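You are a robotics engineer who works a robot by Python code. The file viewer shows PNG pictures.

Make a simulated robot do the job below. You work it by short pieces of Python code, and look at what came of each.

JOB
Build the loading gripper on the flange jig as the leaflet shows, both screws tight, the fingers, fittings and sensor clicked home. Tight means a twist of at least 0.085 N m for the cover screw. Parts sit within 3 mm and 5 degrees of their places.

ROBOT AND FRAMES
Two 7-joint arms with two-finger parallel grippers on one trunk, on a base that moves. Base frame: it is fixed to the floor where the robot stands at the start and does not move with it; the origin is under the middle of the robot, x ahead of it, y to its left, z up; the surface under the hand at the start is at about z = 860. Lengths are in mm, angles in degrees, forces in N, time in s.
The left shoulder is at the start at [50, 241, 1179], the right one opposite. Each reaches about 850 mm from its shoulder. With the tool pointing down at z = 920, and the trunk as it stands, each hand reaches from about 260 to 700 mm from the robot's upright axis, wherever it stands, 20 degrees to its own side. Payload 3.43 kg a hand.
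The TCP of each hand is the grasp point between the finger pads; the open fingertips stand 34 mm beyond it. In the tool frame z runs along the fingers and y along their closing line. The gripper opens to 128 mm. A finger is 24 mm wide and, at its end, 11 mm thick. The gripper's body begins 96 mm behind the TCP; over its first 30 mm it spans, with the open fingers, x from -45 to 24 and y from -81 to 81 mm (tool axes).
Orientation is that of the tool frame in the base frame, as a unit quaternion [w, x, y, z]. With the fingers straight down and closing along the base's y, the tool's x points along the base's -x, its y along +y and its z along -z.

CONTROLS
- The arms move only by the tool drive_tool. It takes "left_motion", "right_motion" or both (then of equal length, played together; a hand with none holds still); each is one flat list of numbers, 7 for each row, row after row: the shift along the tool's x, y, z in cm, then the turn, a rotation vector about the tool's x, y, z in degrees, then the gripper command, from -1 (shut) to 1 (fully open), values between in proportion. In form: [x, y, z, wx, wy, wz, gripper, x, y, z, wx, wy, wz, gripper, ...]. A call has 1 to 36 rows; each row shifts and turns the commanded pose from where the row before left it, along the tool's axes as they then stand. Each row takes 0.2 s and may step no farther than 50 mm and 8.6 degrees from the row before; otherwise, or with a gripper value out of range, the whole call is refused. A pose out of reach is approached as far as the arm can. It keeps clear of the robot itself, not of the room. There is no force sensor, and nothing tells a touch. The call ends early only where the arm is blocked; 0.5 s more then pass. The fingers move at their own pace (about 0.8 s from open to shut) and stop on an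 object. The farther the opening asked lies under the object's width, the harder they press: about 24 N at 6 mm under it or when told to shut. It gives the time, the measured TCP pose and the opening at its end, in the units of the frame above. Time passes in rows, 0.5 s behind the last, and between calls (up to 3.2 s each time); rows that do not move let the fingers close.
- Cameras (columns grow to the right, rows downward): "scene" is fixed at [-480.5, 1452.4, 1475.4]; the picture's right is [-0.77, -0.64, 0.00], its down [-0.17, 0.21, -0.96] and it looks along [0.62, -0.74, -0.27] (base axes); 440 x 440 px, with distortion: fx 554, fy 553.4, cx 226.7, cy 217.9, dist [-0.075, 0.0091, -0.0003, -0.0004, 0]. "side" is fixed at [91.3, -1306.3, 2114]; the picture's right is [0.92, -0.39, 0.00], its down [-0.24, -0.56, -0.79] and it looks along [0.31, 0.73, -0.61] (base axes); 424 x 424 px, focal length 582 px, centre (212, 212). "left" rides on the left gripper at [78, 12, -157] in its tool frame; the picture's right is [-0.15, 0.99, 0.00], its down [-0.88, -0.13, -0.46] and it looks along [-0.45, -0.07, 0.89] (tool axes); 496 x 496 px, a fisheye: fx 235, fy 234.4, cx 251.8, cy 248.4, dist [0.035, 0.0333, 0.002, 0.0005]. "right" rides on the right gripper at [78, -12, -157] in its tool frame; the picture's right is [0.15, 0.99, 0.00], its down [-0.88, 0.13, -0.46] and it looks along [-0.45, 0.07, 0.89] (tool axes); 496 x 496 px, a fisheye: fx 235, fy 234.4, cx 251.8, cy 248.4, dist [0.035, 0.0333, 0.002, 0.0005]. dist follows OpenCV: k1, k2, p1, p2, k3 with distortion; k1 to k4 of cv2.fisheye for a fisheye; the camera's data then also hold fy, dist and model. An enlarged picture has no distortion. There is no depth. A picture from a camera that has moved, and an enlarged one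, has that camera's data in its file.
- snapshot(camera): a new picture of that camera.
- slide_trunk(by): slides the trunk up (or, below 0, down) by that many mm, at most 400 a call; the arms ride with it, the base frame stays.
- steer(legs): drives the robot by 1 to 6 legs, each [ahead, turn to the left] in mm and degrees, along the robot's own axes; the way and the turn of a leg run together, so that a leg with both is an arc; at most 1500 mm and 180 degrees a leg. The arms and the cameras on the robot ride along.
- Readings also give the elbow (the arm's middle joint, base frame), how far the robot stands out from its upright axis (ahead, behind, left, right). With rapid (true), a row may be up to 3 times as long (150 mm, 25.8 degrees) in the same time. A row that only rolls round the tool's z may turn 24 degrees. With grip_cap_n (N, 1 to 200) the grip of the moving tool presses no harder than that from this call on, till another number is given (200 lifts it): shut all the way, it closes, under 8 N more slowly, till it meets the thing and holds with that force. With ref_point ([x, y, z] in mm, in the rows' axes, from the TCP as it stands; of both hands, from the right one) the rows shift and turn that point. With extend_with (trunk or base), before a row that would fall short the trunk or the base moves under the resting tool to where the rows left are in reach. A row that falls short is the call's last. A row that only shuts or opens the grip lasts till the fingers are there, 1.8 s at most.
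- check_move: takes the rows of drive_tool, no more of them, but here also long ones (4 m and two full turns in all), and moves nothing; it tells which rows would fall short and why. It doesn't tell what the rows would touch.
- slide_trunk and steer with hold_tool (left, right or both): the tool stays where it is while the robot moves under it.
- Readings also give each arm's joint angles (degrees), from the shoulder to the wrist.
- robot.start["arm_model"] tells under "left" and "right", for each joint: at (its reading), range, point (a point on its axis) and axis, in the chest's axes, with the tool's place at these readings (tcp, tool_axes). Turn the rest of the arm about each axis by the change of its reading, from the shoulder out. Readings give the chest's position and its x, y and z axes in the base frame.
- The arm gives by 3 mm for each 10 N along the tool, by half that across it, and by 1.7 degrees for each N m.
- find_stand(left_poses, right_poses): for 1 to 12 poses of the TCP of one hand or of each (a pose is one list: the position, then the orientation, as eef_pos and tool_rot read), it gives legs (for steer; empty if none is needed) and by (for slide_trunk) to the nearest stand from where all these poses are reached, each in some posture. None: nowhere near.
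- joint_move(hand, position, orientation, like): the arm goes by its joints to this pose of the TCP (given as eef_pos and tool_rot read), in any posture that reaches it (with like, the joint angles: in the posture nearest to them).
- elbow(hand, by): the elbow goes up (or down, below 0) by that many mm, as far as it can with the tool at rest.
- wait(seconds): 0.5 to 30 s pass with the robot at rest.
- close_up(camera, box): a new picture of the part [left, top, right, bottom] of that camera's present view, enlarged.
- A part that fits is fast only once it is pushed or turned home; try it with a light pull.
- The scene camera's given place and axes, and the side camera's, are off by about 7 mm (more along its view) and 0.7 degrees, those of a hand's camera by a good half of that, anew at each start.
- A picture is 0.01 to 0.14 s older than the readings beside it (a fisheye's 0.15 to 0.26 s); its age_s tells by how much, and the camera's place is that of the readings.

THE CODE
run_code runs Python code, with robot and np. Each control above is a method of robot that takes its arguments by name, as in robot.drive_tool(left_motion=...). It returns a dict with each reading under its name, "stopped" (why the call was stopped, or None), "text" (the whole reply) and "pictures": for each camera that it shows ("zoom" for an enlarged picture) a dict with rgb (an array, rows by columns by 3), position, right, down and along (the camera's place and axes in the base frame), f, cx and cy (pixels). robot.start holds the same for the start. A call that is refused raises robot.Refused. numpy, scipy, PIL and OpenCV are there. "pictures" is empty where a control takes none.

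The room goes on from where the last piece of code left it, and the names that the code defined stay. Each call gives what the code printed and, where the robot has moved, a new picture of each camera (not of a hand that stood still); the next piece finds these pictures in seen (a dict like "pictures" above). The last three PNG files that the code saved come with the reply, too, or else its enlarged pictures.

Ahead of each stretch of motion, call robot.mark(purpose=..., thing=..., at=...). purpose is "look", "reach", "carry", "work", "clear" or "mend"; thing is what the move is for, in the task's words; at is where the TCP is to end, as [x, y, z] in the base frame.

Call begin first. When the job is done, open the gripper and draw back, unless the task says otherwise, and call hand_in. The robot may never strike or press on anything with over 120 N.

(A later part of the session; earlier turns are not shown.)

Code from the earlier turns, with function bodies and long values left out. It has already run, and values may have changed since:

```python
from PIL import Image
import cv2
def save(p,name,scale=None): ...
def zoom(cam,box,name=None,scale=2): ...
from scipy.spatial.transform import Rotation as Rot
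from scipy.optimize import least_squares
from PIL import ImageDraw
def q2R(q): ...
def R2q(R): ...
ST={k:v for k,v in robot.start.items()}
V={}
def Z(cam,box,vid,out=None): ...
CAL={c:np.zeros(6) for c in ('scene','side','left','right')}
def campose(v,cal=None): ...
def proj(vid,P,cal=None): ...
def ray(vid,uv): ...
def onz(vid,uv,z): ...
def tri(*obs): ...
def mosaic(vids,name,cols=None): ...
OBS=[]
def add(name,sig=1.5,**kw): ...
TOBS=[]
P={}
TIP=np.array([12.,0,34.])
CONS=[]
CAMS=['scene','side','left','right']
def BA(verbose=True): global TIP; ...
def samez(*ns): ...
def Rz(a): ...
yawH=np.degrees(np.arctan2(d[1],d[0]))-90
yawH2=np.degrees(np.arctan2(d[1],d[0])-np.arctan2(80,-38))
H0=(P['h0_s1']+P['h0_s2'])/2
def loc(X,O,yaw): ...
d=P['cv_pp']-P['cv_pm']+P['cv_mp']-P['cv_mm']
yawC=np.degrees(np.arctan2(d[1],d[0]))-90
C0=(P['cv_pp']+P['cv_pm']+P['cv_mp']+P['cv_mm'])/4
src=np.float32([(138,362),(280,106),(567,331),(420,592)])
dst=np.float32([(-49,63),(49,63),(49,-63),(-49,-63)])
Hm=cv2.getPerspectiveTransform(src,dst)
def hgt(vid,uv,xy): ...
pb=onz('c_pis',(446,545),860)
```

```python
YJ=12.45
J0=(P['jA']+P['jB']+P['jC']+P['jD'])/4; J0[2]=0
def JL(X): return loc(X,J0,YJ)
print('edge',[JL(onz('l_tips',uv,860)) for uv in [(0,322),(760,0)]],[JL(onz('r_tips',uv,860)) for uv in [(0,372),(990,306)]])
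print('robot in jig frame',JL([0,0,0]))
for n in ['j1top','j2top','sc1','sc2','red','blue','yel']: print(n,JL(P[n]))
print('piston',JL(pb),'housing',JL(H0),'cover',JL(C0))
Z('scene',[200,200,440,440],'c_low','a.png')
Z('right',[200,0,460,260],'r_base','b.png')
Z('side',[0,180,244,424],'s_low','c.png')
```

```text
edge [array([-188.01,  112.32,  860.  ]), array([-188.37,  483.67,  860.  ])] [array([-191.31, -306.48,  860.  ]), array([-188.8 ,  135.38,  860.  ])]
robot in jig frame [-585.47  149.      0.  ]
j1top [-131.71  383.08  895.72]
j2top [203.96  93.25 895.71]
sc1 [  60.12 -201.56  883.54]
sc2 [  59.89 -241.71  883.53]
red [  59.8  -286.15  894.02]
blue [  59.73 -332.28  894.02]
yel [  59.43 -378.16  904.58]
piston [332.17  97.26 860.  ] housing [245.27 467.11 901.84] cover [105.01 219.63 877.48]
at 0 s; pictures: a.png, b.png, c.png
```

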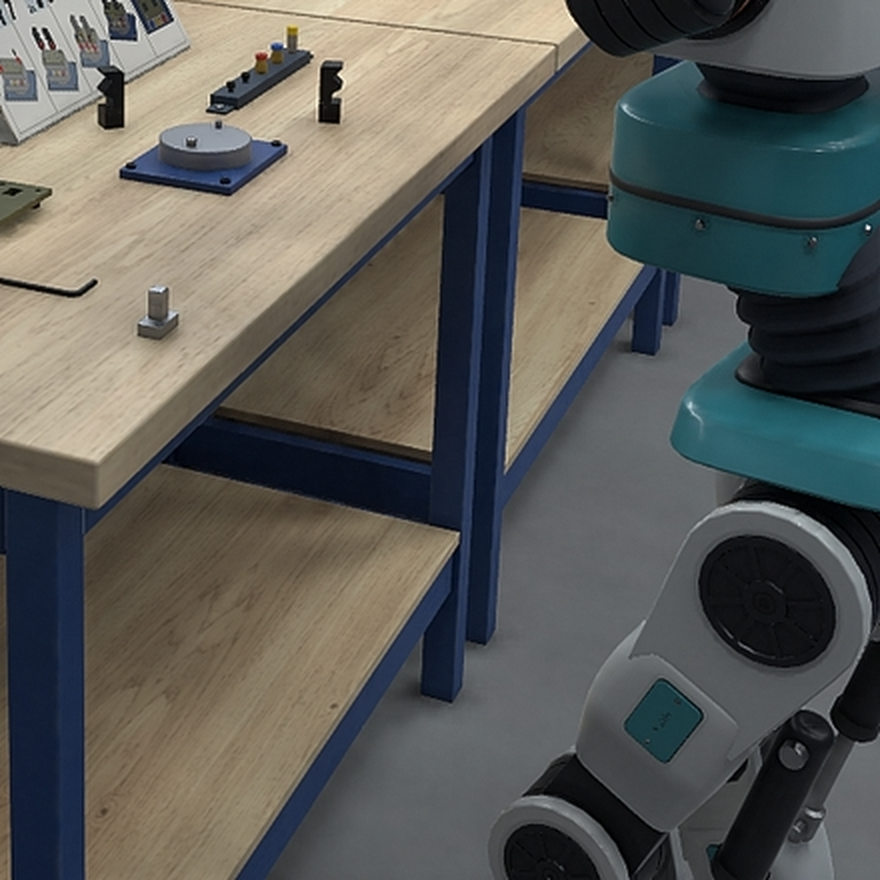

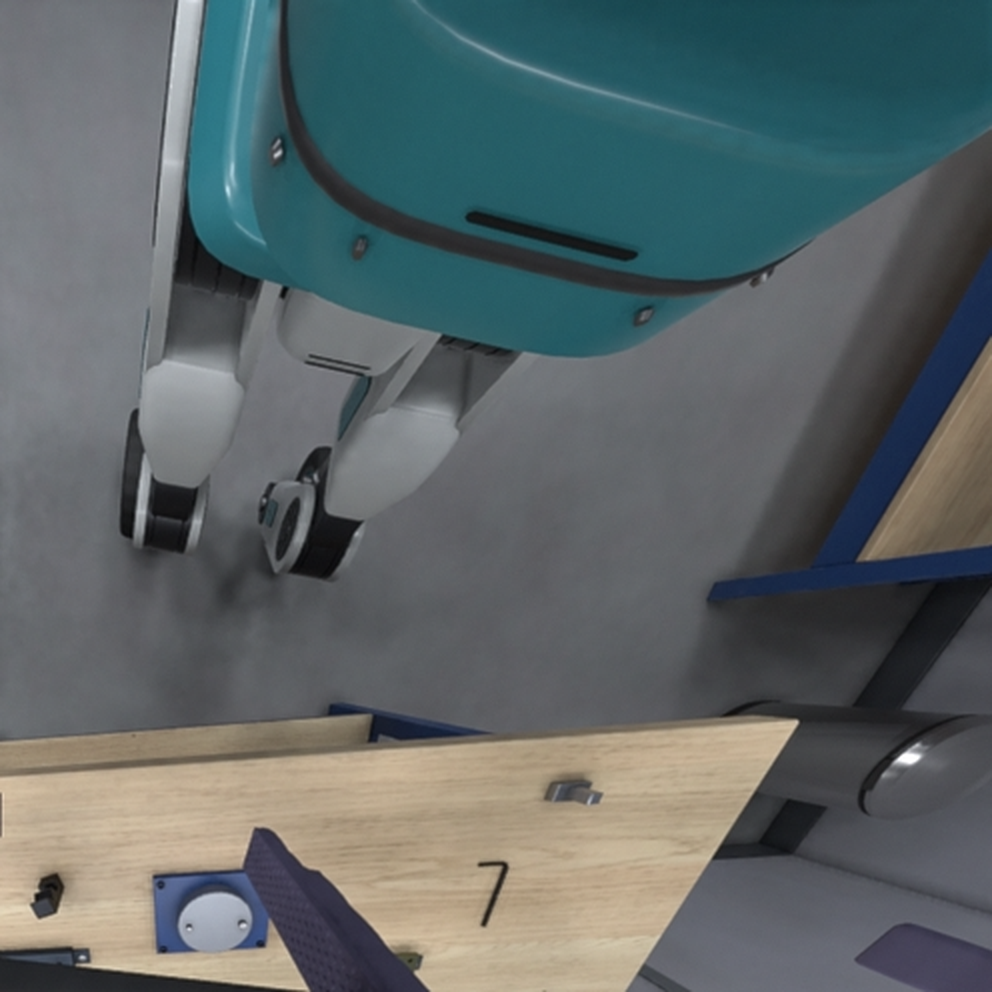

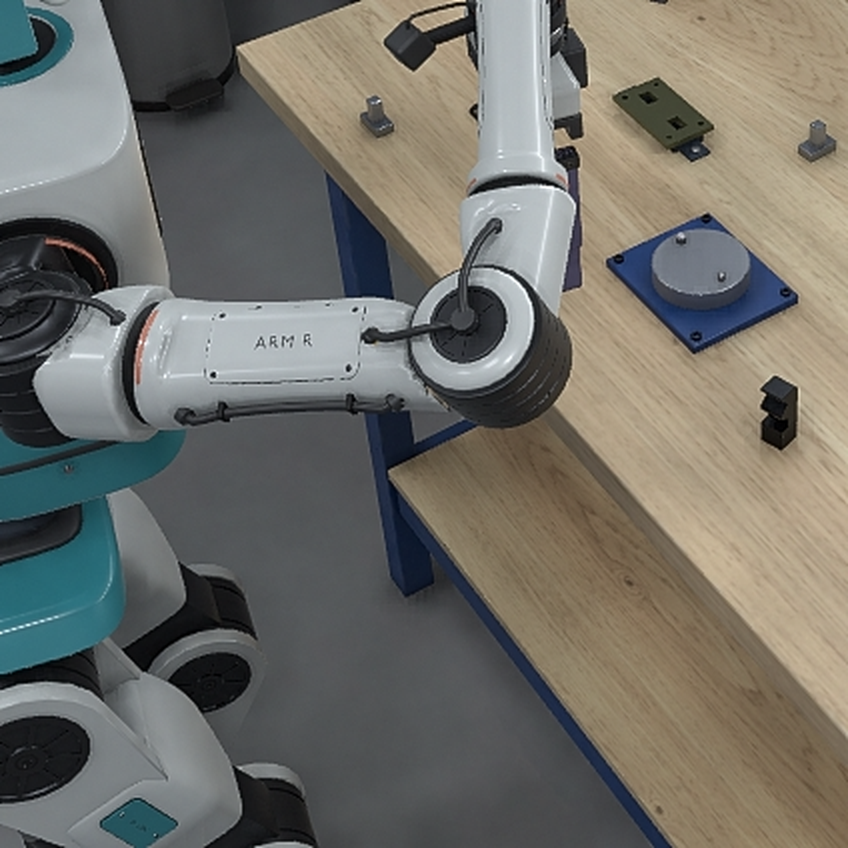

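```python
k,e=tri(('s_low',(211,678)),('r_base',(289,522))); print('left knee inner hub',k,e)
print('knee rim',[ (lambda p,d:(p+d*(k[1]-p[1])/d[1]))(*ray('s_low',uv)) for uv in [(266,650),(262,690),(215,632)]])
s,e=tri(('s_low',(389,470)),('r_base',(372,714))); print('shelf corner',s,JL(s),e)
print('leg foot',JL(onz('s_low',(408,597),0)),JL(onz('r_base',(330,705),0)))
print('bench corner',JL(tri(('s_low',(238,50)),('r_base',(798,720)),('c_low',(99,463)))[0]))
print('belly',tri(('r_base',(360,246)),('s_low',(68,467))), tri(('r_base',(763,277)),('c_low',(701,222))),tri(('r_base',(643,316)),('c_low',(611,199))))
AM=robot.start['arm_model']
def FK(h,q,full=False):
    m=AM[h]; R=np.eye(3); t=np.zeros(3); pts=[];axs=[]
    for i in range(7):
        a=np.array(m['axis'][i]); a/=np.linalg.norm(a); p=np.array(m['point'][i])
        pts.append(R@p+t); axs.append(R@a)
        Ri=Rot.from_rotvec(a*np.radians(q[i]-m['at'][i])).as_matrix()
        t=R@(p-Ri@p)+t; R=R@Ri
    Rt=np.array(m['tool_axes']).T
    p=R@np.array(m['tcp'])+t
    return (p,R@Rt,np.array(pts),np.array(axs)) if full else (p,R@Rt)
def Rdown(yaw,tilt=0,roll=0):
    # yaw: heading of the tool's -x ; tilt>0: fingers lean toward that heading
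    return Rz(yaw)@Rot.from_euler('y',-tilt,degrees=True).as_matrix()@Rot.from_euler('x',roll,degrees=True).as_matrix()@np.diag([-1.,1,-1])
print(FK('left',AM['left']['at']))
for h in ('left','right'):
    p,R,pts,ax=FK(h,AM[h]['at'],True); print(np.linalg.norm(pts[3]-pts[1]),np.linalg.norm(pts[5]-pts[3]),np.linalg.norm(p-pts[5]))
def pose(p,R): return [float(x) for x in list(p)+R2q(R)]
try:
    print(robot.find_stand(left_poses=[pose([742,490,915],Rdown(44)),pose([907,147,910],Rdown(0)),pose([604,-19,960],Rdown(12))]))
except Exception as e: print(e)
```

```text
left knee inner hub [101.79  69.21 437.15] [4.24, 4.24]
knee rim [array([162.87,  69.21, 448.45]), array([150.49,  69.21, 390.33]), array([119.48,  69.21, 498.34])]
shelf corner [371.49 447.51 243.99] [-126.24  505.9   243.99] [0.19, 0.19]
leg foot [-125.9   508.28    0.  ] [-121.55  512.11    0.  ]
bench corner [-188.43  595.74  856.6 ]
belly (array([ 46.98, -32.95, 853.69]), [16.6, 16.6]) (array([ 77.88, 131.34, 962.87]), [31.39, 31.39]) (array([132.37,  88.43, 960.91]), [2.21, 2.21])
(array([402.7, 284.1, -10. ]), array([[-1., -0.,  0.],
       [-0.,  1., -0.],
       [-0., -0., -1.]]))
310.74552289614735 300.6538541246395 236.00010593217962
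310.6353650182155 300.72236365125895 236.00004237287754
{'stopped': None, 'text': 'legs: [[150.0, 0.0], [0.0, -60.0]]\nby: 0.0', 'legs': [[150.0, 0.0], [0.0, -60.0]], 'by': 0.0, 'pictures': {}}
at 0 s; pictures: scene, side
```

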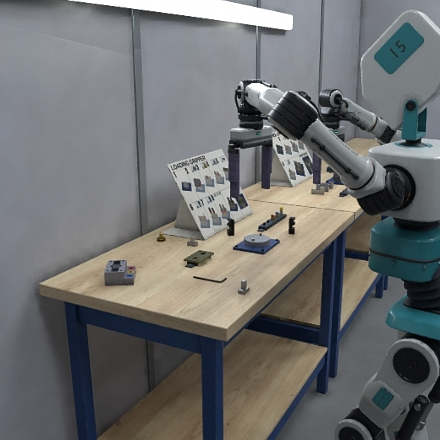

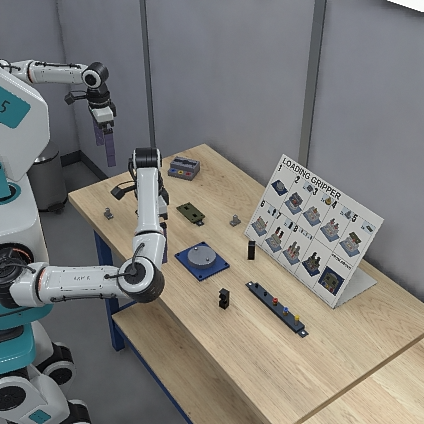

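```python
for n,uv in dict(chest=(566,10),belly=(608,210),skirt=(671,435),knee=(489,845)).items():
    p,d=ray('c_low',uv); nrm=np.array([-d[1],d[0]])/np.linalg.norm(d[:2]); t=-(p[:2]@d[:2])/(d[:2]@d[:2])
    print(n,'extent',p[:2]@nrm,'dir',np.degrees(np.arctan2(nrm[1],nrm[0])),'z',(p+t*d*0.95)[2])
from scipy.spatial.transform import Slerp
CMD={h:[np.array(ST[h+'_eef_pos']),q2R(ST[h+'_tool_rot'])] for h in('left','right')}
GR={'left':128.,'right':128.}
LOG=[]
def upd(r,show=True):
    for k,v in r.items():
        if k not in('pictures',): ST[k]=v
    LOG.append({k:v for k,v in r.items() if k!='pictures'})
    if r.get('stopped'): print('STOPPED',r['stopped'],r['text'])
def meas(h): return np.array(ST[h+'_eef_pos'],float),q2R(ST[h+'_tool_rot'])
def ypr(R):
    e=Rot.from_matrix(R@np.diag([-1.,1,-1])).as_euler('ZYX',degrees=True); return np.array([e[0],-e[1],e[2]])
def rep(h):
    p,R=meas(h); print(h,'t',ST['time_s'],'p',p,'ypr',ypr(R),'w',ST[h+'_grip_width'],'meas-cmd',p-CMD[h][0],np.degrees(Rot.from_matrix(R@CMD[h][1].T).as_rotvec()),'q',ST[h+'_joint angles'])
def rang(Ra,Rb): return np.degrees(np.linalg.norm(Rot.from_matrix(Ra.T@Rb).as_rotvec()))
def plan(h,wps,start=None,acc=14.,wmax=7.5):
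    """wps: dict(p,R,g,v(mm/row),r(blend)); returns list of (p,R,g) per row"""
    p0,R0=start or CMD[h]; K=[dict(p=np.array(p0,float),R=R0,g=GR[h],v=40,r=0)]
    for w in wps:
        l=K[-1]; K.append(dict(p=np.array(w.get('p',l['p']),float),R=w.get('R',l['R']),g=w.get('g',l['g']),v=w.get('v',40.),r=w.get('r',25.)))
    n=len(K)-1
    L=[max(np.linalg.norm(K[i+1]['p']-K[i]['p']),rang(K[i]['R'],K[i+1]['R'])*40/wmax,1e-3) for i in range(n)]
    S=np.r_[0,np.cumsum(L)]; s=np.linspace(0,S[-1],2000)
    KP=np.array([k['p'] for k in K]); lin=lambda x:np.stack([np.interp(x,S,KP[:,j]) for j in range(3)],-1)
    Pp=lin(s)
    for i in range(1,n):
        r=min(K[i]['r'],0.48*L[i-1],0.48*L[i])
        if r>0:
            m=np.abs(s-S[i])<r; t=((s[m]-S[i]+r)/(2*r))[:,None]
            Pp[m]=(1-t)**2*lin(S[i]-r)+2*t*(1-t)*KP[i]+t**2*lin(S[i]+r)
    v=np.array([K[min(np.searchsorted(S,x,side='right'),n)]['v'] for x in s],float); ds=s[1]-s[0]
    v[0]=min(v[0],4);v[-1]=min(v[-1],2)
    for i in range(1,len(s)): v[i]=min(v[i],np.sqrt(v[i-1]**2+2*acc*ds))
    for i in range(len(s)-2,-1,-1): v[i]=min(v[i],np.sqrt(v[i+1]**2+2*acc*ds))
    T=np.r_[0,np.cumsum(ds/(0.5*(v[1:]+v[:-1])))]; N=max(1,int(np.ceil(T[-1]-0.05)))
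    ss=np.clip(np.interp(np.arange(1,N+1)*T[-1]/N,T,s),0,S[-1]); sl=Slerp(S,Rot.from_matrix([k['R'] for k in K]))
    return [(np.array([np.interp(x,s,Pp[:,j]) for j in range(3)]),sl(x).as_matrix(),float(np.interp(x,S,[k['g'] for k in K]))) for x in ss]
def torows(h,tr,start=None):
    p,R=start or CMD[h]; out=[]
    for p2,R2,g in tr:
        out+=list(R.T@(p2-p)/10)+list(np.degrees(Rot.from_matrix(R.T@R2).as_rotvec()))+[float(np.clip(g/64-1,-1,1))]; p,R=p2,R2
    return [float(x) for x in out]
def hold(h,n,g=None,last=None):
    p,R,g0=last or (CMD[h][0],CMD[h][1],GR[h]); return [(p,R,g0 if g is None else g)]*n
def run(left=None,right=None,show=True,**kw):
    T={h:list(t) for h,t in(('left',left),('right',right)) if t}
    N=max(len(t) for t in T.values())
    for h in T: T[h]+=[T[h][-1]]*(N-len(T[h]))
    for i in range(0,N,36):
        a={h+'_motion':torows(h,t[i:i+36]) for h,t in T.items()}
        r=robot.drive_tool(**a,**kw); upd(r)
        for h,t in T.items():
            l=t[i:i+36][-1]; CMD[h]=[l[0],l[1]]; GR[h]=l[2]
        if r.get('stopped') or 'short' in r['text']:
            print(r['text']); break
    if show:
        for h in T: rep(h)
    return r
def check(left=None,right=None):
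    T={h:list(t) for h,t in(('left',left),('right',right)) if t}
    N=max(len(t) for t in T.values())
    for h in T:
        T[h]+=[T[h][-1]]*(N-len(T[h]))
        if N>36: T[h]=[T[h][int(i)] for i in np.linspace(0,N-1,36).round()]
    r=robot.check_move(**{h+'_motion':torows(h,t) for h,t in T.items()}); print(N,'rows:',r['text']); return r
def mark(purpose,thing,at): robot.mark(purpose=purpose,thing=thing,at=[round(float(x),1) for x in at])
tr=plan('left',[dict(p=[450,300,1000],R=Rdown(30)),dict(p=[450,300,950],v=15)])
print(len(tr)); print(np.array(torows('left',tr)).reshape(-1,7)); check(left=tr)
```

```text
chest extent 202.60026691344805 dir 25.843911331740063 z 1121.9506992527633
belly extent 160.8462127677793 dir 24.273647825564645 z 968.8268993859056
skirt extent 99.3825101684489 dir 21.970042815021937 z 789.7469722964188
knee extent 223.27420587245834 dir 26.623457706848296 z 408.1958368063956
10
[[-0.29  0.1   1.03  0.    0.   -1.82  1.  ]
 [-0.65  0.2   2.33  0.    0.   -4.13  1.  ]
 [-1.01  0.23  3.53  0.    0.   -6.27  1.  ]
 [-1.1   0.12  3.77  0.    0.   -6.7   1.  ]
 [-1.04 -0.01  3.53  0.    0.   -6.27  1.  ]
 [-0.55 -0.06  2.35  0.    0.   -4.14  1.  ]
 [-0.17 -0.03  1.48  0.    0.   -0.55  1.  ]
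 [-0.04 -0.01  1.47  0.    0.    0.    1.  ]
 [ 0.    0.    1.48  0.    0.    0.    1.  ]
 [ 0.    0.    0.87  0.    0.    0.    1.  ]]
10 rows: every row is in reach
at 0 s; pictures: scene, side
```

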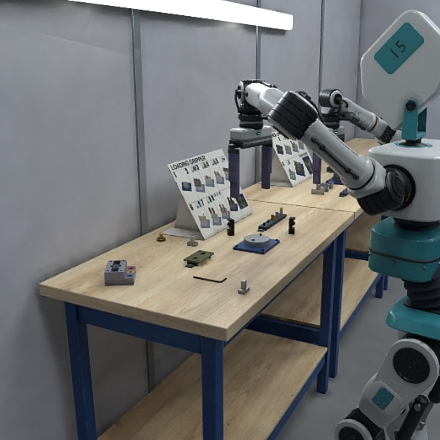

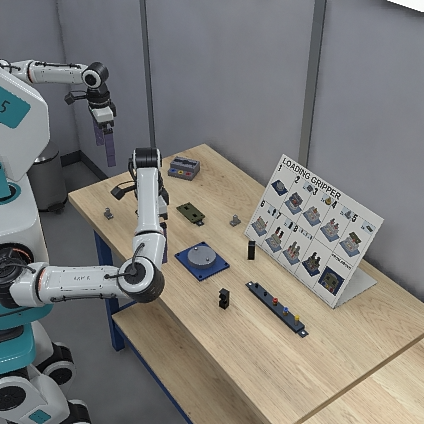

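```python
mark('reach','housing',[630,212,1168])
r=robot.steer(legs=[[192,-8]]); upd(r); print(r['text'])
for h in CMD: CMD[h]=list(meas(h))
```

```text
STOPPED stopped in leg 1: the robot was blocked (the scanner: something stands in the base's way); the commanded pose is now the measured one time_s: 6.1
left_eef_pos: [610.3, 218.9, 1169.1]
left_tool_rot: [0.0, 0.065, 0.998, -0.001]
left_grip_width: 128.3
left_joint angles: [-26.9, 132.4, 48.2, 100.5, 128.9, -94.4, 39.2]
left_elbow: [394.9, 423.0, 1369.8]
right_eef_pos: [563.2, -217.0, 1130.1]
right_tool_rot: [0.0, 0.064, 0.998, 0.0]
right_grip_width: 128.1
right_joint angles: [100.5, 35.0, -68.1, 101.4, -74.7, 115.2, -108.5]
right_elbow: [430.5, -453.9, 1234.2]
trunk travel left (down, up): [-350.0, 51.0]
robot x, y, heading: [174.2, -10.8, -7.5]
stands out: [458.0, 280.0, 534.0, 472.0]
chest position: [174.2, -11.1, 1178.5]
chest axes: [[0.9916, -0.1293, 0.0], [0.1293, 0.9916, 0.0], [0.0, 0.0, 1.0]]
stopped in leg 1: the robot was blocked (the scanner: something stands in the base's way); the commanded pose is now the measured one
time_s: 6.1
left_eef_pos: [610.3, 218.9, 1169.1]
left_tool_rot: [0.0, 0.065, 0.998, -0.001]
left_grip_width: 128.3
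left_joint angles: [-26.9, 132.4, 48.2, 100.5, 128.9, -94.4, 39.2]
left_elbow: [394.9, 423.0, 1369.8]
right_eef_pos: [563.2, -217.0, 1130.1]
right_tool_rot: [0.0, 0.064, 0.998, 0.0]
right_grip_width: 128.1
right_joint angles: [100.5, 35.0, -68.1, 101.4, -74.7, 115.2, -108.5]
right_elbow: [430.5, -453.9, 1234.2]
trunk travel left (down, up): [-350.0, 51.0]
robot x, y, heading: [174.2, -10.8, -7.5]
stands out: [458.0, 280.0, 534.0, 472.0]
chest position: [174.2, -11.1, 1178.5]
chest axes: [[0.9916, -0.1293, 0.0], [0.1293, 0.9916, 0.0], [0.0, 0.0, 1.0]]
stopped in leg 1: the robot was blocked (the scanner: something stands in the base's way); the commanded pose is now the measured one
at 6 s; pictures: scene, right, left, side
```

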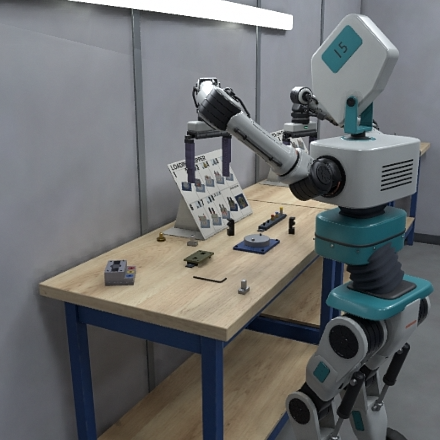

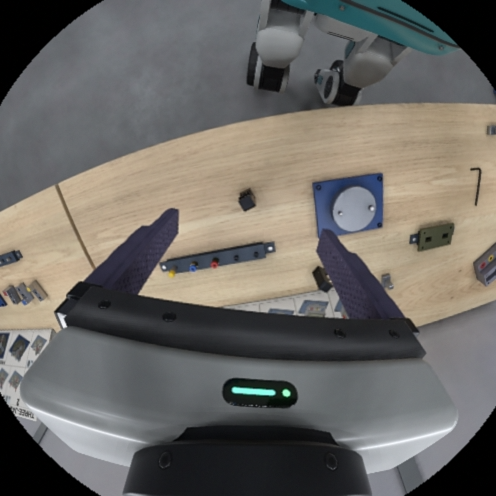

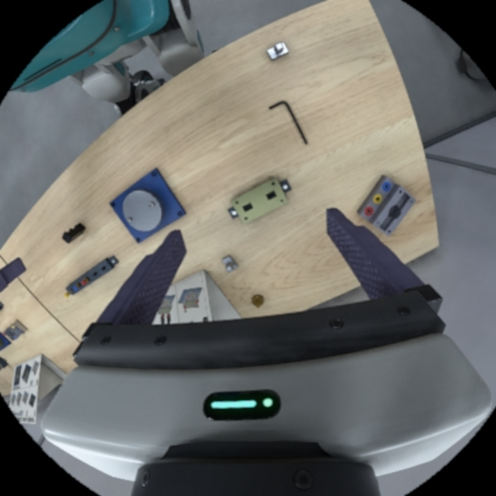

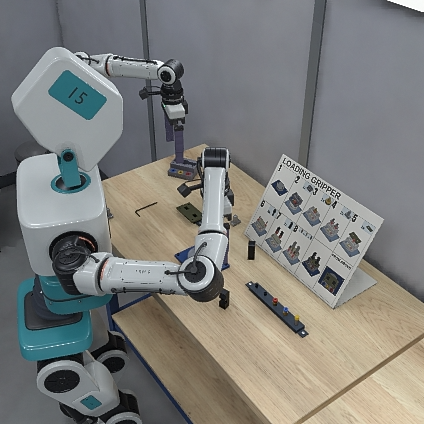

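```python
CAMI={c:{k:v for k,v in p.items() if k!='rgb'} for c,p in robot.start['pictures'].items()}
def camnow(cam):
    s=robot.snapshot(camera=cam)['pictures'][cam]; return s
def rawproj(s,cam,X):
    R=np.array([s['right'],s['down'],s['along']]).T; c=CAL[cam]
    p=s['position']+R@c[:3]; R=R@Rot.from_rotvec(np.radians(c[3:])).as_matrix()
    Y=(np.asarray(X,float)-p)@R; a=Y[:2]/Y[2]; r=np.linalg.norm(a)
    if s.get('model')=='fisheye':
        th=np.arctan2(np.linalg.norm(Y[:2]),Y[2]); k=s['dist']; a=Y[:2]/np.linalg.norm(Y[:2])*th*(1+k[0]*th**2+k[1]*th**4+k[2]*th**6+k[3]*th**8)
    elif s.get('model')=='radial':
        k=s['dist']; a=a*(1+k[0]*r*r+k[1]*r**4)
    return np.array([s['f']*a[0]+s['cx'],s['f']*a[1]+s['cy']]),np.linalg.norm(Y)
def look(cam,X,size,vid,out=None):
    s=camnow(cam); uv,d=rawproj(s,cam,X); hw=s['f']*size/d/2; W=s['rgb'].shape[1]
    uv=np.clip(uv,hw,W-hw)
    return Z(cam,[round(uv[0]-hw),round(uv[1]-hw),round(uv[0]-hw)+round(2*hw),round(uv[1]-hw)+round(2*hw)],vid,out)
def show(vid,out,pts=None,lines=None,gain=1.,gamma=1.):
    im=V[vid]['rgb'].astype(float)/255; im=np.clip(im*gain,0,1)**gamma
    im=Image.fromarray((im*255).astype(np.uint8)); im=im.resize((im.width*2,im.height*2),Image.LANCZOS); d=ImageDraw.Draw(im)
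    for X in (pts if pts is not None else []):
        u,v=proj(vid,X)-0.5
        for a,b in((1,0),(-1,0),(0,1),(0,-1)): d.line([u+3*a,v+3*b,u+9*a,v+9*b],fill=(255,0,255))
    for l in (lines or []):
        d.line([tuple(x-0.5) for x in proj(vid,np.array(l))],fill=(0,255,0))
    im.save(out)
JN=['jA','jB','jC','jD','pinK','pinN']
look('right',[604,-19,880],170,'r2_jig'); show('r2_jig','a.png',[P[n] for n in JN])
look('left',[604,-19,880],170,'l2_jig'); show('l2_jig','b.png',[P[n] for n in JN])
look('left',[735,483,890],150,'l2_h'); show('l2_h','c.png',[P[n] for n in P if n.startswith('h0')])
for v in('r2_jig','l2_jig'): print(v,{n:proj(v,P[n]).round(1).tolist() for n in JN})
print({n:proj('l2_h',P[n]).round(1).tolist() for n in P if n.startswith('h0')})
```

```text
r2_jig {'jA': [764.3, 204.5], 'jB': [730.2, 688.5], 'jC': [115.6, 801.1], 'jD': [84.1, 340.6], 'pinK': [647.4, 526.2], 'pinN': [299.2, 591.4]}
l2_jig {'jA': [650.5, 139.8], 'jB': [970.9, 587.7], 'jC': [493.0, 855.2], 'jD': [150.1, 456.2], 'pinK': [640.9, 483.5], 'pinN': [381.5, 636.9]}
{'h0_b': [415.1, 279.3], 'h0_r': [158.9, 581.4], 'h0_s1': [614.9, 328.3], 'h0_s2': [421.3, 805.1], 'h0_y': [283.7, 435.6]}
at 6 s; pictures: a.png, b.png, c.png
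```

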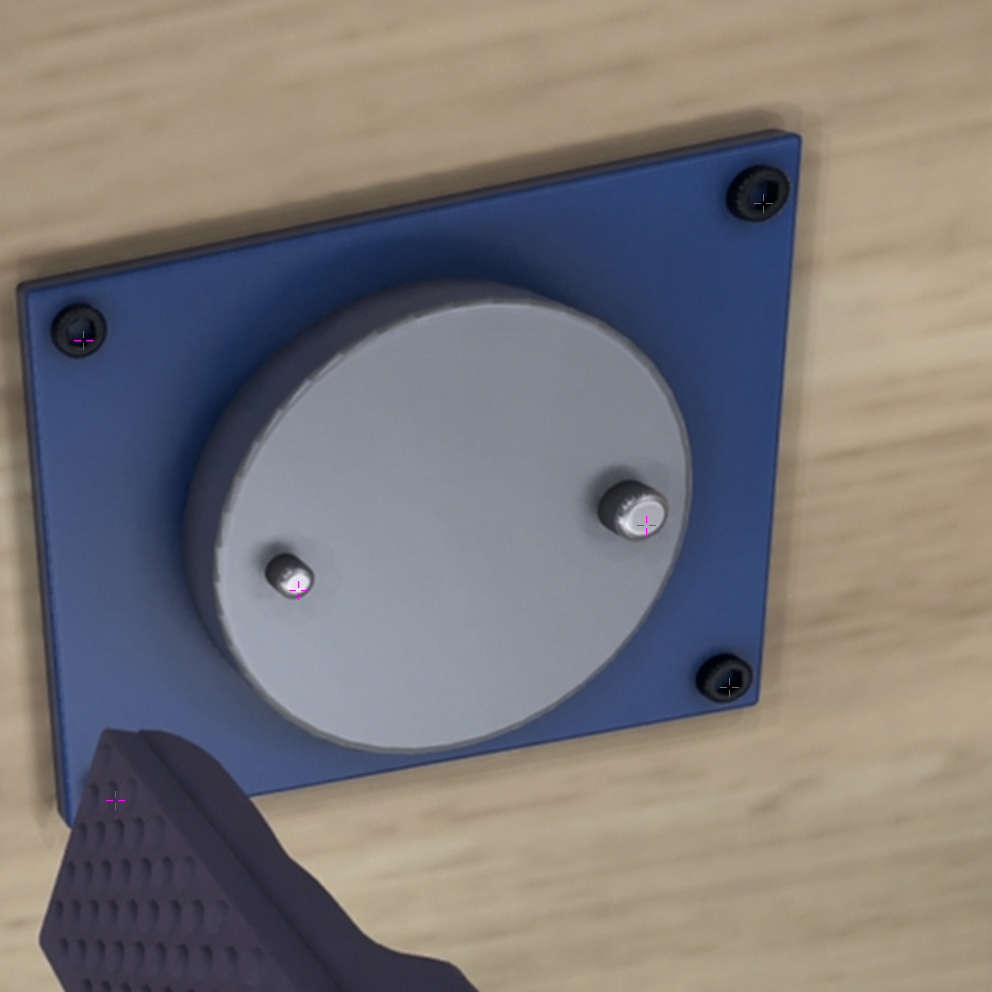

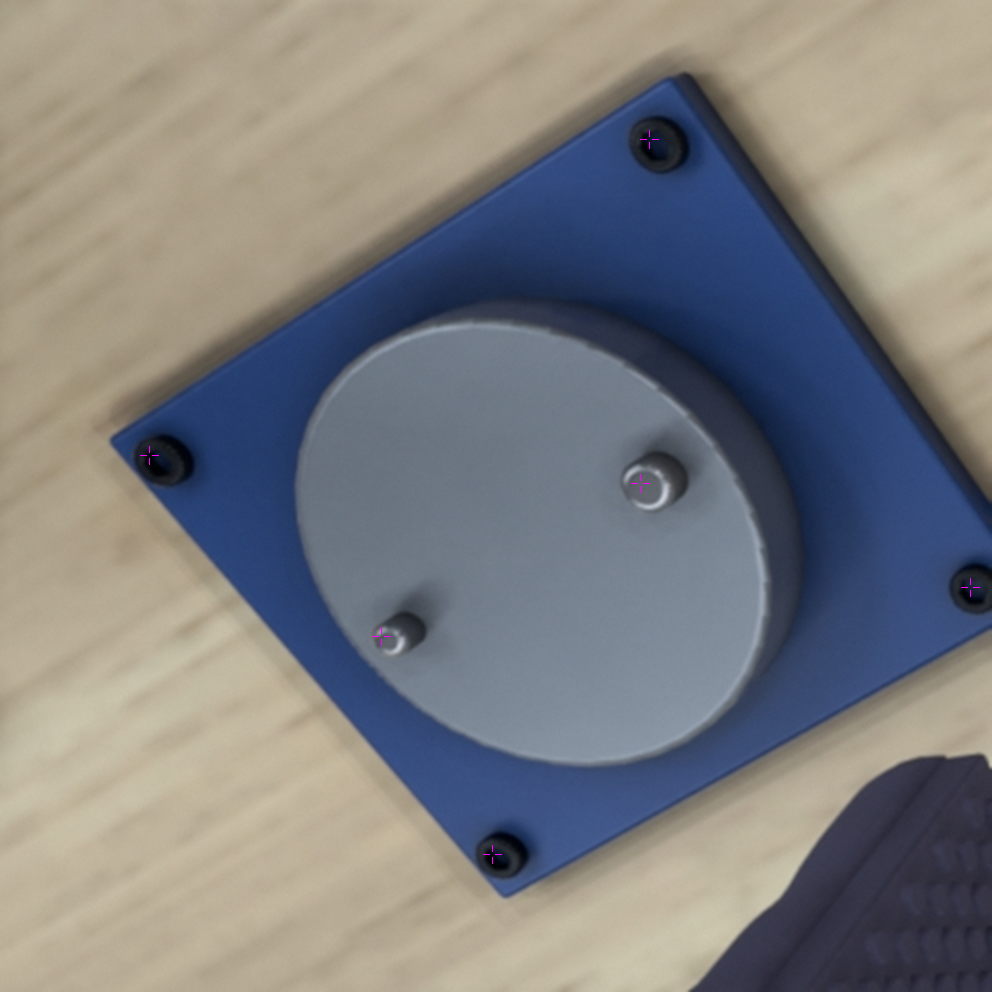

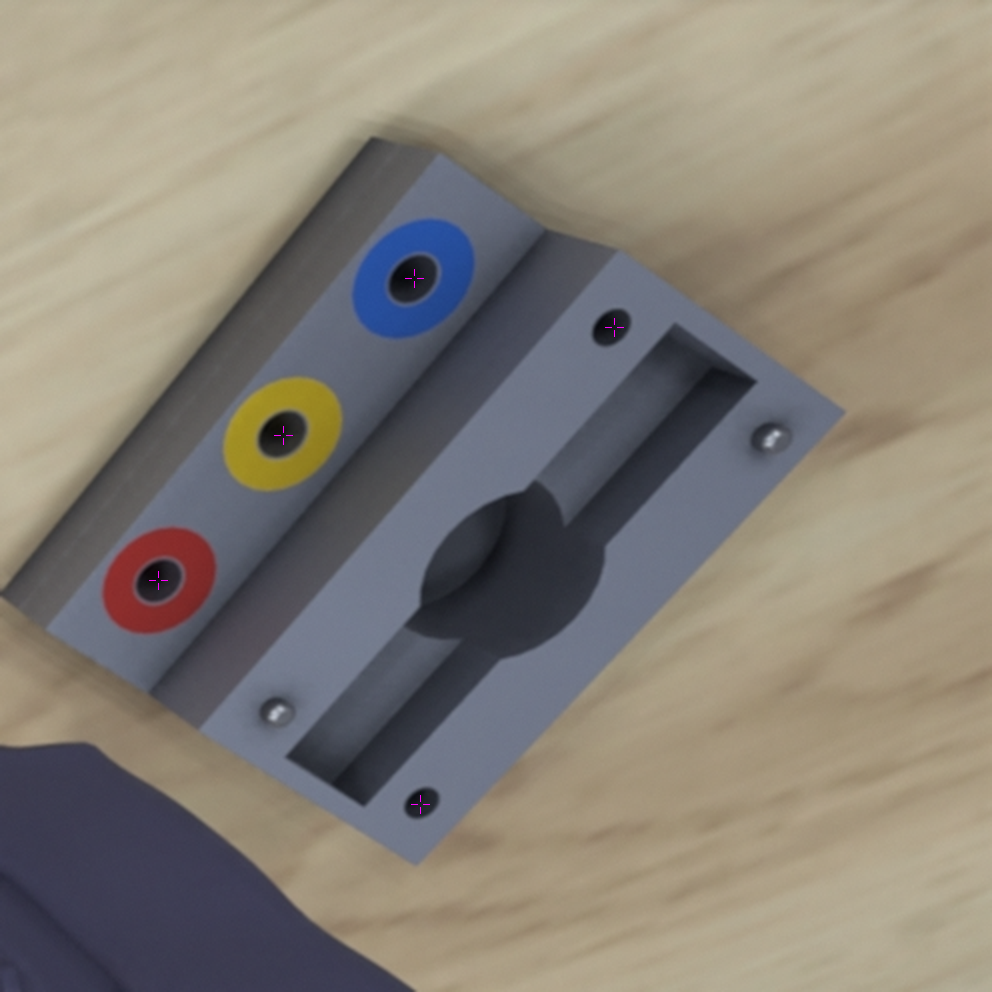

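```python
add('jA',r2_jig=(760,193),l2_jig=(656,144))
add('jB',r2_jig=(726,679),l2_jig=(974,589))
add('jC',l2_jig=(498,856))
add('jD',r2_jig=(79,333),l2_jig=(160,461))
add('pinK',r2_jig=(644,517),l2_jig=(646,487))
add('pinN',r2_jig=(297,583),l2_jig=(388,641))
add('h0_b',l2_h=(413.5,279));add('h0_y',l2_h=(283,434.5));add('h0_r',l2_h=(159.5,581));add('h0_s1',l2_h=(612,327.5));add('h0_s2',l2_h=(422,803))
look('right',[722,-280,880],230,'r2_rack'); show('r2_rack','a.png')
look('left',[845,130,875],190,'l2_pis'); show('l2_pis','b.png')
look('left',[659,218,875],150,'l2_cov'); show('l2_cov','c.png')
```

```text
at 6 s; pictures: a.png, b.png, c.png
```

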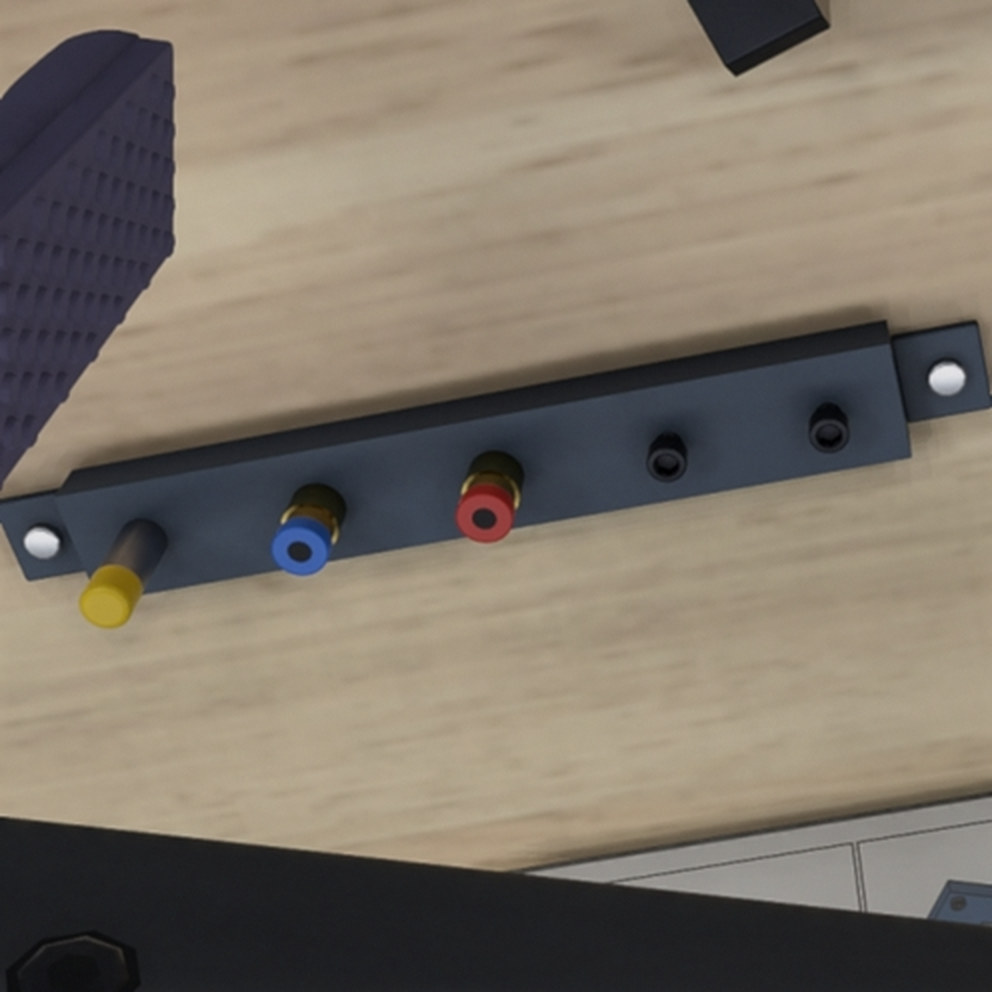

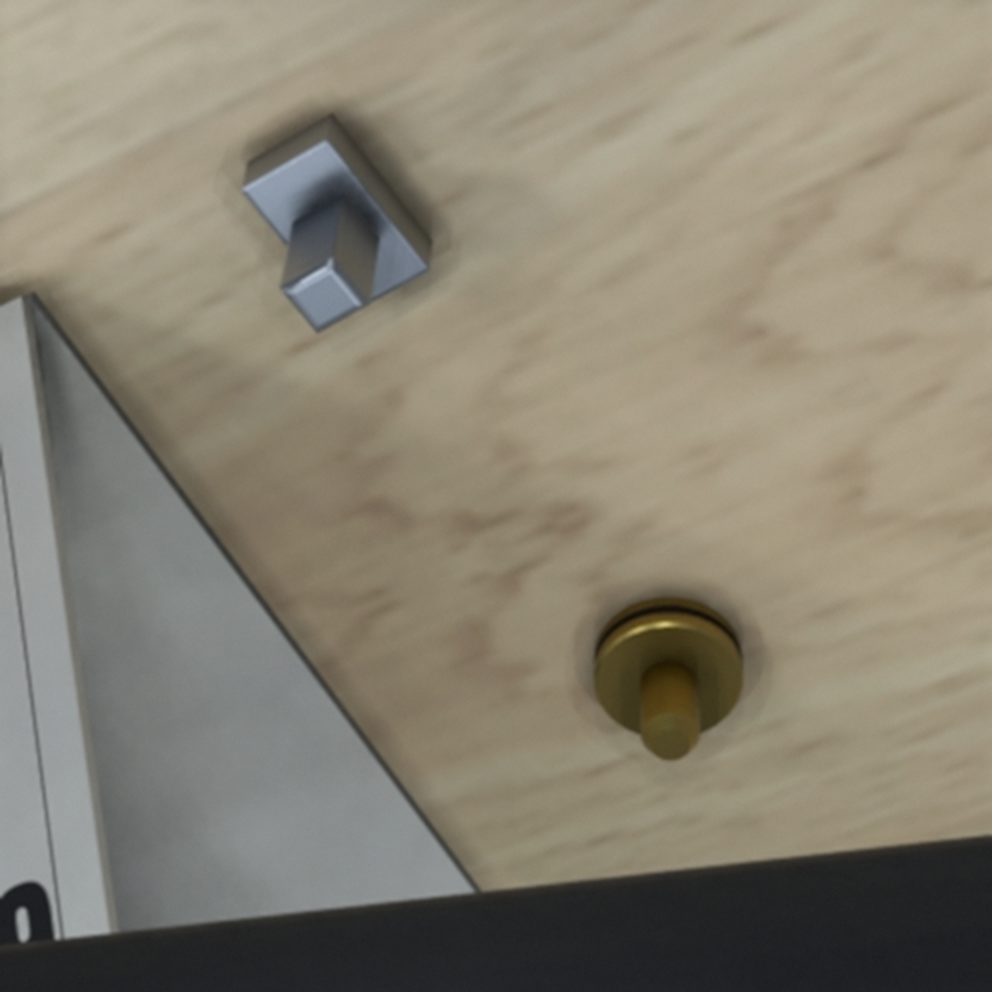

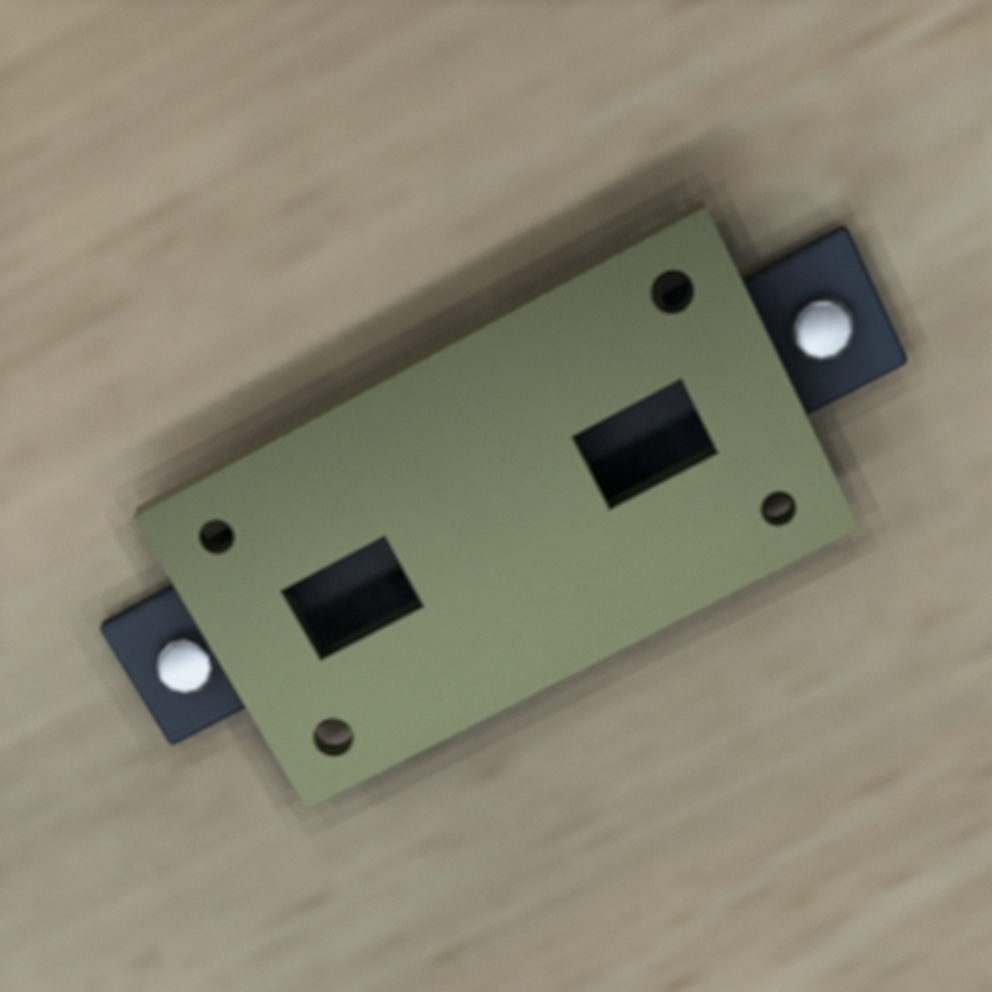

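```python
add('cv_mp',l2_cov=(672.5,291));add('cv_pp',l2_cov=(778.5,508));add('cv_pm',l2_cov=(333.5,736));add('cv_mm',l2_cov=(216.5,536))
add('red',r2_rack=(484,517.5));add('blue',r2_rack=(299.5,551.5));add('yel',2.5,r2_rack=(104,606));add('sc1',2,r2_rack=(829,434));add('sc2',2,r2_rack=(666,463));add('riv1',2.5,r2_rack=(947,380))
add('j2top',2,l2_pis=(324,299)); add('pis',2.5,l2_pis=(671,740)); add('pis',5,c_pis=(437,314))
NOISE={}
def toolpose(v,h,noise=None):
    n=(NOISE if noise is None else noise).get((h,v['t']),np.zeros(6))
    return v[h+'_p']+n[:3], Rot.from_rotvec(np.radians(n[3:])).as_matrix()@v[h+'_R']
def campose(v,cal=None,noise=None):
    c=(cal or CAL)[v['cam']]; p=v['position']+v['R']@c[:3]; R=v['R']@Rot.from_rotvec(np.radians(c[3:])).as_matrix()
    n=(NOISE if noise is None else noise).get((v['cam'],v['t']))
    if n is not None:
        D=Rot.from_rotvec(np.radians(n[3:])).as_matrix(); o=v[v['cam']+'_p']; p=o+n[:3]+D@(p-o); R=D@R
    return p,R
def proj(vid,P,cal=None,noise=None):
    v=V[vid] if isinstance(vid,str) else vid
    p,R=campose(v,cal,noise); X=(np.asarray(P,float)-p)@R
    return 2*np.stack([v['f']*X[...,0]/X[...,2]+v['cx'],v['f']*X[...,1]/X[...,2]+v['cy']],-1)
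SN=(0.25,0.05)
def BA(verbose=True,only=None):
    global TIP
    names=sorted({o[0] for o in OBS})
    for n in names:
        if n not in P: P[n]=tri(*[(o[1],o[2]) for o in OBS if o[0]==n])[0]
    keys=sorted({(V[o[1]]['cam'],V[o[1]]['t']) for o in OBS if V[o[1]]['cam'] in('left','right')}|{(o[0],V[o[3]]['t']) for o in TOBS})
    x0=np.concatenate([CAL[c] for c in CAMS]+[TIP]+[P[n] for n in names]+[NOISE.get(k,np.zeros(6)) for k in keys]); idx={n:27+3*i for i,n in enumerate(names)}; o0=27+3*len(names)
    byv={}
    for n,vid,uv,s in OBS: byv.setdefault(vid,[]).append((n,uv,s))
    byv={k:([a[0] for a in l],np.array([a[1] for a in l]),np.array([a[2] for a in l])[:,None]) for k,l in byv.items()}
    def res(x,det=False):
        cal={c:x[6*i:6*i+6] for i,c in enumerate(CAMS)}; tip=x[24:27]; r=[];d=[]
        pts={n:x[idx[n]:idx[n]+3] for n in names}; nz={k:x[o0+6*i:o0+6*i+6] for i,k in enumerate(keys)}
        for vid,(ns,uv,s) in byv.items():
            e=proj(vid,[pts[n] for n in ns],cal,nz)-uv; r.append((e/s).ravel())
            if det: d+=[(n,vid,ee) for n,ee in zip(ns,e)]
        for h,sx,sy,vid,uv,s in TOBS:
            v=V[vid]; tp,tR=toolpose(v,h,nz); X=tp+tR@np.array([sx*tip[0],sy*(v[h+'_w']/2+tip[1]),tip[2]])
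            e=proj(vid,X,cal,nz)-uv; r.append(e/s); d.append(('tip',vid,e))
        for c in CAMS:
            s=(5,0.5) if c in('scene','side') else (2.5,0.3)
            r+=[cal[c][:3]/s[0],cal[c][3:]/s[1]]
        for k in keys: r+=[nz[k][:3]/SN[0],nz[k][3:]/SN[1]]
        r.append((tip-[12,0,34])/[1,0.5,0.7])
        for f in CONS: r.append(np.atleast_1d(f(pts)))
        return d if det else np.concatenate(r)
    s=least_squares(res,x0,loss='soft_l1',f_scale=2,max_nfev=15)
    x=s.x
    for i,c in enumerate(CAMS): CAL[c]=x[6*i:6*i+6]
    TIP=x[24:27]
    for n in names: P[n]=x[idx[n]:idx[n]+3]
    for i,k in enumerate(keys): NOISE[k]=x[o0+6*i:o0+6*i+6]
    cov=np.linalg.inv(s.jac.T@s.jac); sd=np.sqrt(np.diag(cov))
    if verbose:
        print('cost',s.cost,'TIP',TIP)
        for i,c in enumerate(CAMS): print(c,CAL[c],sd[6*i:6*i+6])
        for k in keys[-12:] if only is None else [k for k in keys if k[1]>=ST['time_s']-15]: print(k,NOISE[k])
        for n in names:
            if only is None or n in only: print(n,P[n],sd[idx[n]:idx[n]+3])
        for n,vid,e in res(x,True):
            if np.abs(e).max()>3.5: print('  res',n,vid,e)
import time; t0=time.time(); BA(); print(time.time()-t0)
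def frames():
    global J0,YJ,H0,yawH,C0,yawC
    d=P['jA']-P['jD']+P['jB']-P['jC']; e=P['jB']-P['jA']+P['jC']-P['jD']
    YJ=(np.degrees(np.arctan2(d[1],d[0]))-90)*0.6+np.degrees(np.arctan2(e[1],e[0]))*0.4
    J0=(P['jA']+P['jB']+P['jC']+P['jD'])/4; J0[2]=0
    d=P['h0_b']-P['h0_r']; y1=np.degrees(np.arctan2(d[1],d[0]))-90
    d=P['h0_s1']-P['h0_s2']; yawH=(y1+np.degrees(np.arctan2(d[1],d[0])-np.arctan2(80,-38)))/2; H0=(P['h0_s1']+P['h0_s2'])/2
    d=P['cv_pp']-P['cv_pm']+P['cv_mp']-P['cv_mm']; yawC=np.degrees(np.arctan2(d[1],d[0]))-90
    C0=(P['cv_pp']+P['cv_pm']+P['cv_mp']+P['cv_mm'])/4
    print('J',J0,YJ,'H',H0,yawH,'C',C0,yawC,'pins',JL(P['pinK']),JL(P['pinN']))
frames()
def JW(x,y,z): return J0+Rz(YJ)@np.array([x,y,z],float)
print('flange top', hgt('c_jig',(380,381),P['pinK']),hgt('s_jig',(455,428),P['pinN']))
print('table',tri(('s_hous',(209,499)),('c_hous',(586,599)),('l2_h',(372,136))))
```

```text
cost 25.873128322712027 TIP [11.53  1.02 34.04]
scene [-6.72 -0.14 -4.04 -0.07  0.38  0.16] [2.26 2.14 2.92 0.07 0.08 0.09]
side [ 0.82 -1.44  6.46  0.02  0.04  0.23] [3.05 3.12 2.9  0.09 0.09 0.07]
left [-0.7  -1.85  0.23  0.05 -0.39  0.12] [0.44 0.53 0.92 0.09 0.09 0.08]
right [ 1.28 -1.04 -2.97  0.18  0.12  0.21] [0.57 0.61 1.03 0.12 0.12 0.08]
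('left', 0.0) [ 0.03  0.12 -0.09  0.03 -0.02  0.04]
('left', 6.1) [-0.16 -0.2   0.1  -0.04  0.02 -0.04]
('right', 0.0) [-0.18 -0.07 -0.13 -0.02  0.07  0.01]
('right', 6.1) [ 0.33  0.13  0.13  0.02 -0.07 -0.01]
blue [ 731.98 -331.52  893.71] [0.97 0.82 1.24]
cv_mm [648.04 174.39 876.98] [0.63 0.44 1.01]
cv_mp [630.89 252.55 876.98] [0.63 0.45 1.01]
cv_pm [685.13 182.62 876.98] [0.68 0.46 1.02]
cv_pp [668.1  260.7  876.99] [0.68 0.47 1.02]
h0_b [689.56 482.99 881.08] [0.8  0.73 1.12]
h0_r [734.36 437.24 881.08] [0.83 0.69 1.12]
h0_s1 [700.4  504.83 901.09] [0.81 0.76 1.14]
h0_s2 [783.43 474.15 901.09] [0.91 0.77 1.15]
h0_y [712.07 460.17 881.08] [0.82 0.71 1.12]
j1top [391.85 326.7  895.38] [0.6  0.65 1.01]
j2top [781.89 115.34 895.37] [0.86 0.59 1.01]
jA [541.19  31.21 872.27] [0.6  0.48 1.04]
jB [636.9   52.31 872.28] [0.66 0.51 1.04]
jC [663.8  -70.67 872.28] [0.74 0.56 1.04]
jD [568.27 -91.81 872.26] [0.63 0.49 1.04]
pinK [595.87  11.6  896.92] [0.6  0.47 1.04]
pinN [609.56 -51.08 896.81] [0.63 0.48 1.05]
pis [904.94 147.42 888.35] [1.44 0.84 1.5 ]
red [ 722.09 -286.55  893.71] [0.93 0.75 1.24]
riv1 [ 697.72 -175.12  866.29] [0.97 0.71 1.35]
sc1 [ 704.16 -204.21  883.35] [0.92 0.71 1.25]
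sc2 [ 712.57 -243.37  883.35] [0.94 0.74 1.25]
yel [ 741.38 -376.45  904.22] [1.09 0.96 1.37]
  res tip c_ltip [-4.16 -0.08]
4.321117162704468
J [602.54 -19.74   0.  ] 12.406711599488201 H [741.91 489.49 901.09] 44.35873639140329 C [658.04 217.56 876.98] 12.339670055043541 pins [  0.22  32.04 896.92] [  0.12 -32.11 896.81]
flange top [595.9   11.62 888.91] [609.49 -51.05 889.19]
table (array([668.71, 487.41, 859.44]), [0.2, 0.04, 0.17])
at 6 s; pictures: none, as the robot has not moved
```

```python
ZT=859.5
gH=H0+Rz(yawH)@np.array([-8,0,0]); gH[2]=ZT+8+34
tl=plan('left',[dict(p=gH+[-8,-12,85],R=Rdown(yawH),r=40),dict(p=gH+[0,0,45],v=30,r=15),dict(p=gH,v=15)])
parkR=JW(45,-230,1000)
trr=plan('right',[dict(p=parkR,R=Rdown(YJ),g=30,v=20)])
r=check(left=tl,right=trr)
if 'every row' in r['text']:
    mark('reach','housing',gH); run(left=tl,right=trr)
    look('left',H0+[0,0,-10],170,'l3_h'); show('l3_h','a.png',[P[n] for n in P if n.startswith('h0')])
    print({n:proj('l3_h',P[n]).round(1).tolist() for n in P if n.startswith('h0')})
    look('right',[604,-19,880],170,'r3_jig'); show('r3_jig','b.png',[P[n] for n in JN])
    print({n:proj('r3_jig',P[n]).round(1).tolist() for n in JN})
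    look('side',H0+[0,0,0],200,'s3_h','c.png')
```

```text
15 rows: every row is in reach
left t 9.6 p [736.6 483.8 901.2] ypr [44.56  0.17 -0.19] w 128.3 meas-cmd [ 0.41 -0.1  -0.3 ] [-0.02 -0.26  0.2 ] q [-62.8, 123.9, 29.0, 60.4, 124.1, -66.7, 41.0]
right t 9.6 p [ 696.  -236.  1001.2] ypr [12.06 -0.01 -0.11] w 30.0 meas-cmd [ 0.1 -1.3  1.2] [-0.11 -0.01 -0.35] q [95.7, 27.1, -88.2, 75.4, -86.4, 95.6, -151.0]
{'h0_b': [628.0, 244.1], 'h0_r': [286.8, 294.8], 'h0_s1': [700.0, 395.4], 'h0_s2': [302.2, 625.5], 'h0_y': [455.0, 270.4]}
{'jA': [763.3, 353.6], 'jB': [514.6, 762.4], 'jC': [38.9, 696.5], 'jD': [214.6, 264.8], 'pinK': [600.1, 585.2], 'pinN': [320.1, 543.3]}
at 10 s; pictures: scene, right, left, side, a.png, b.png, c.png
```

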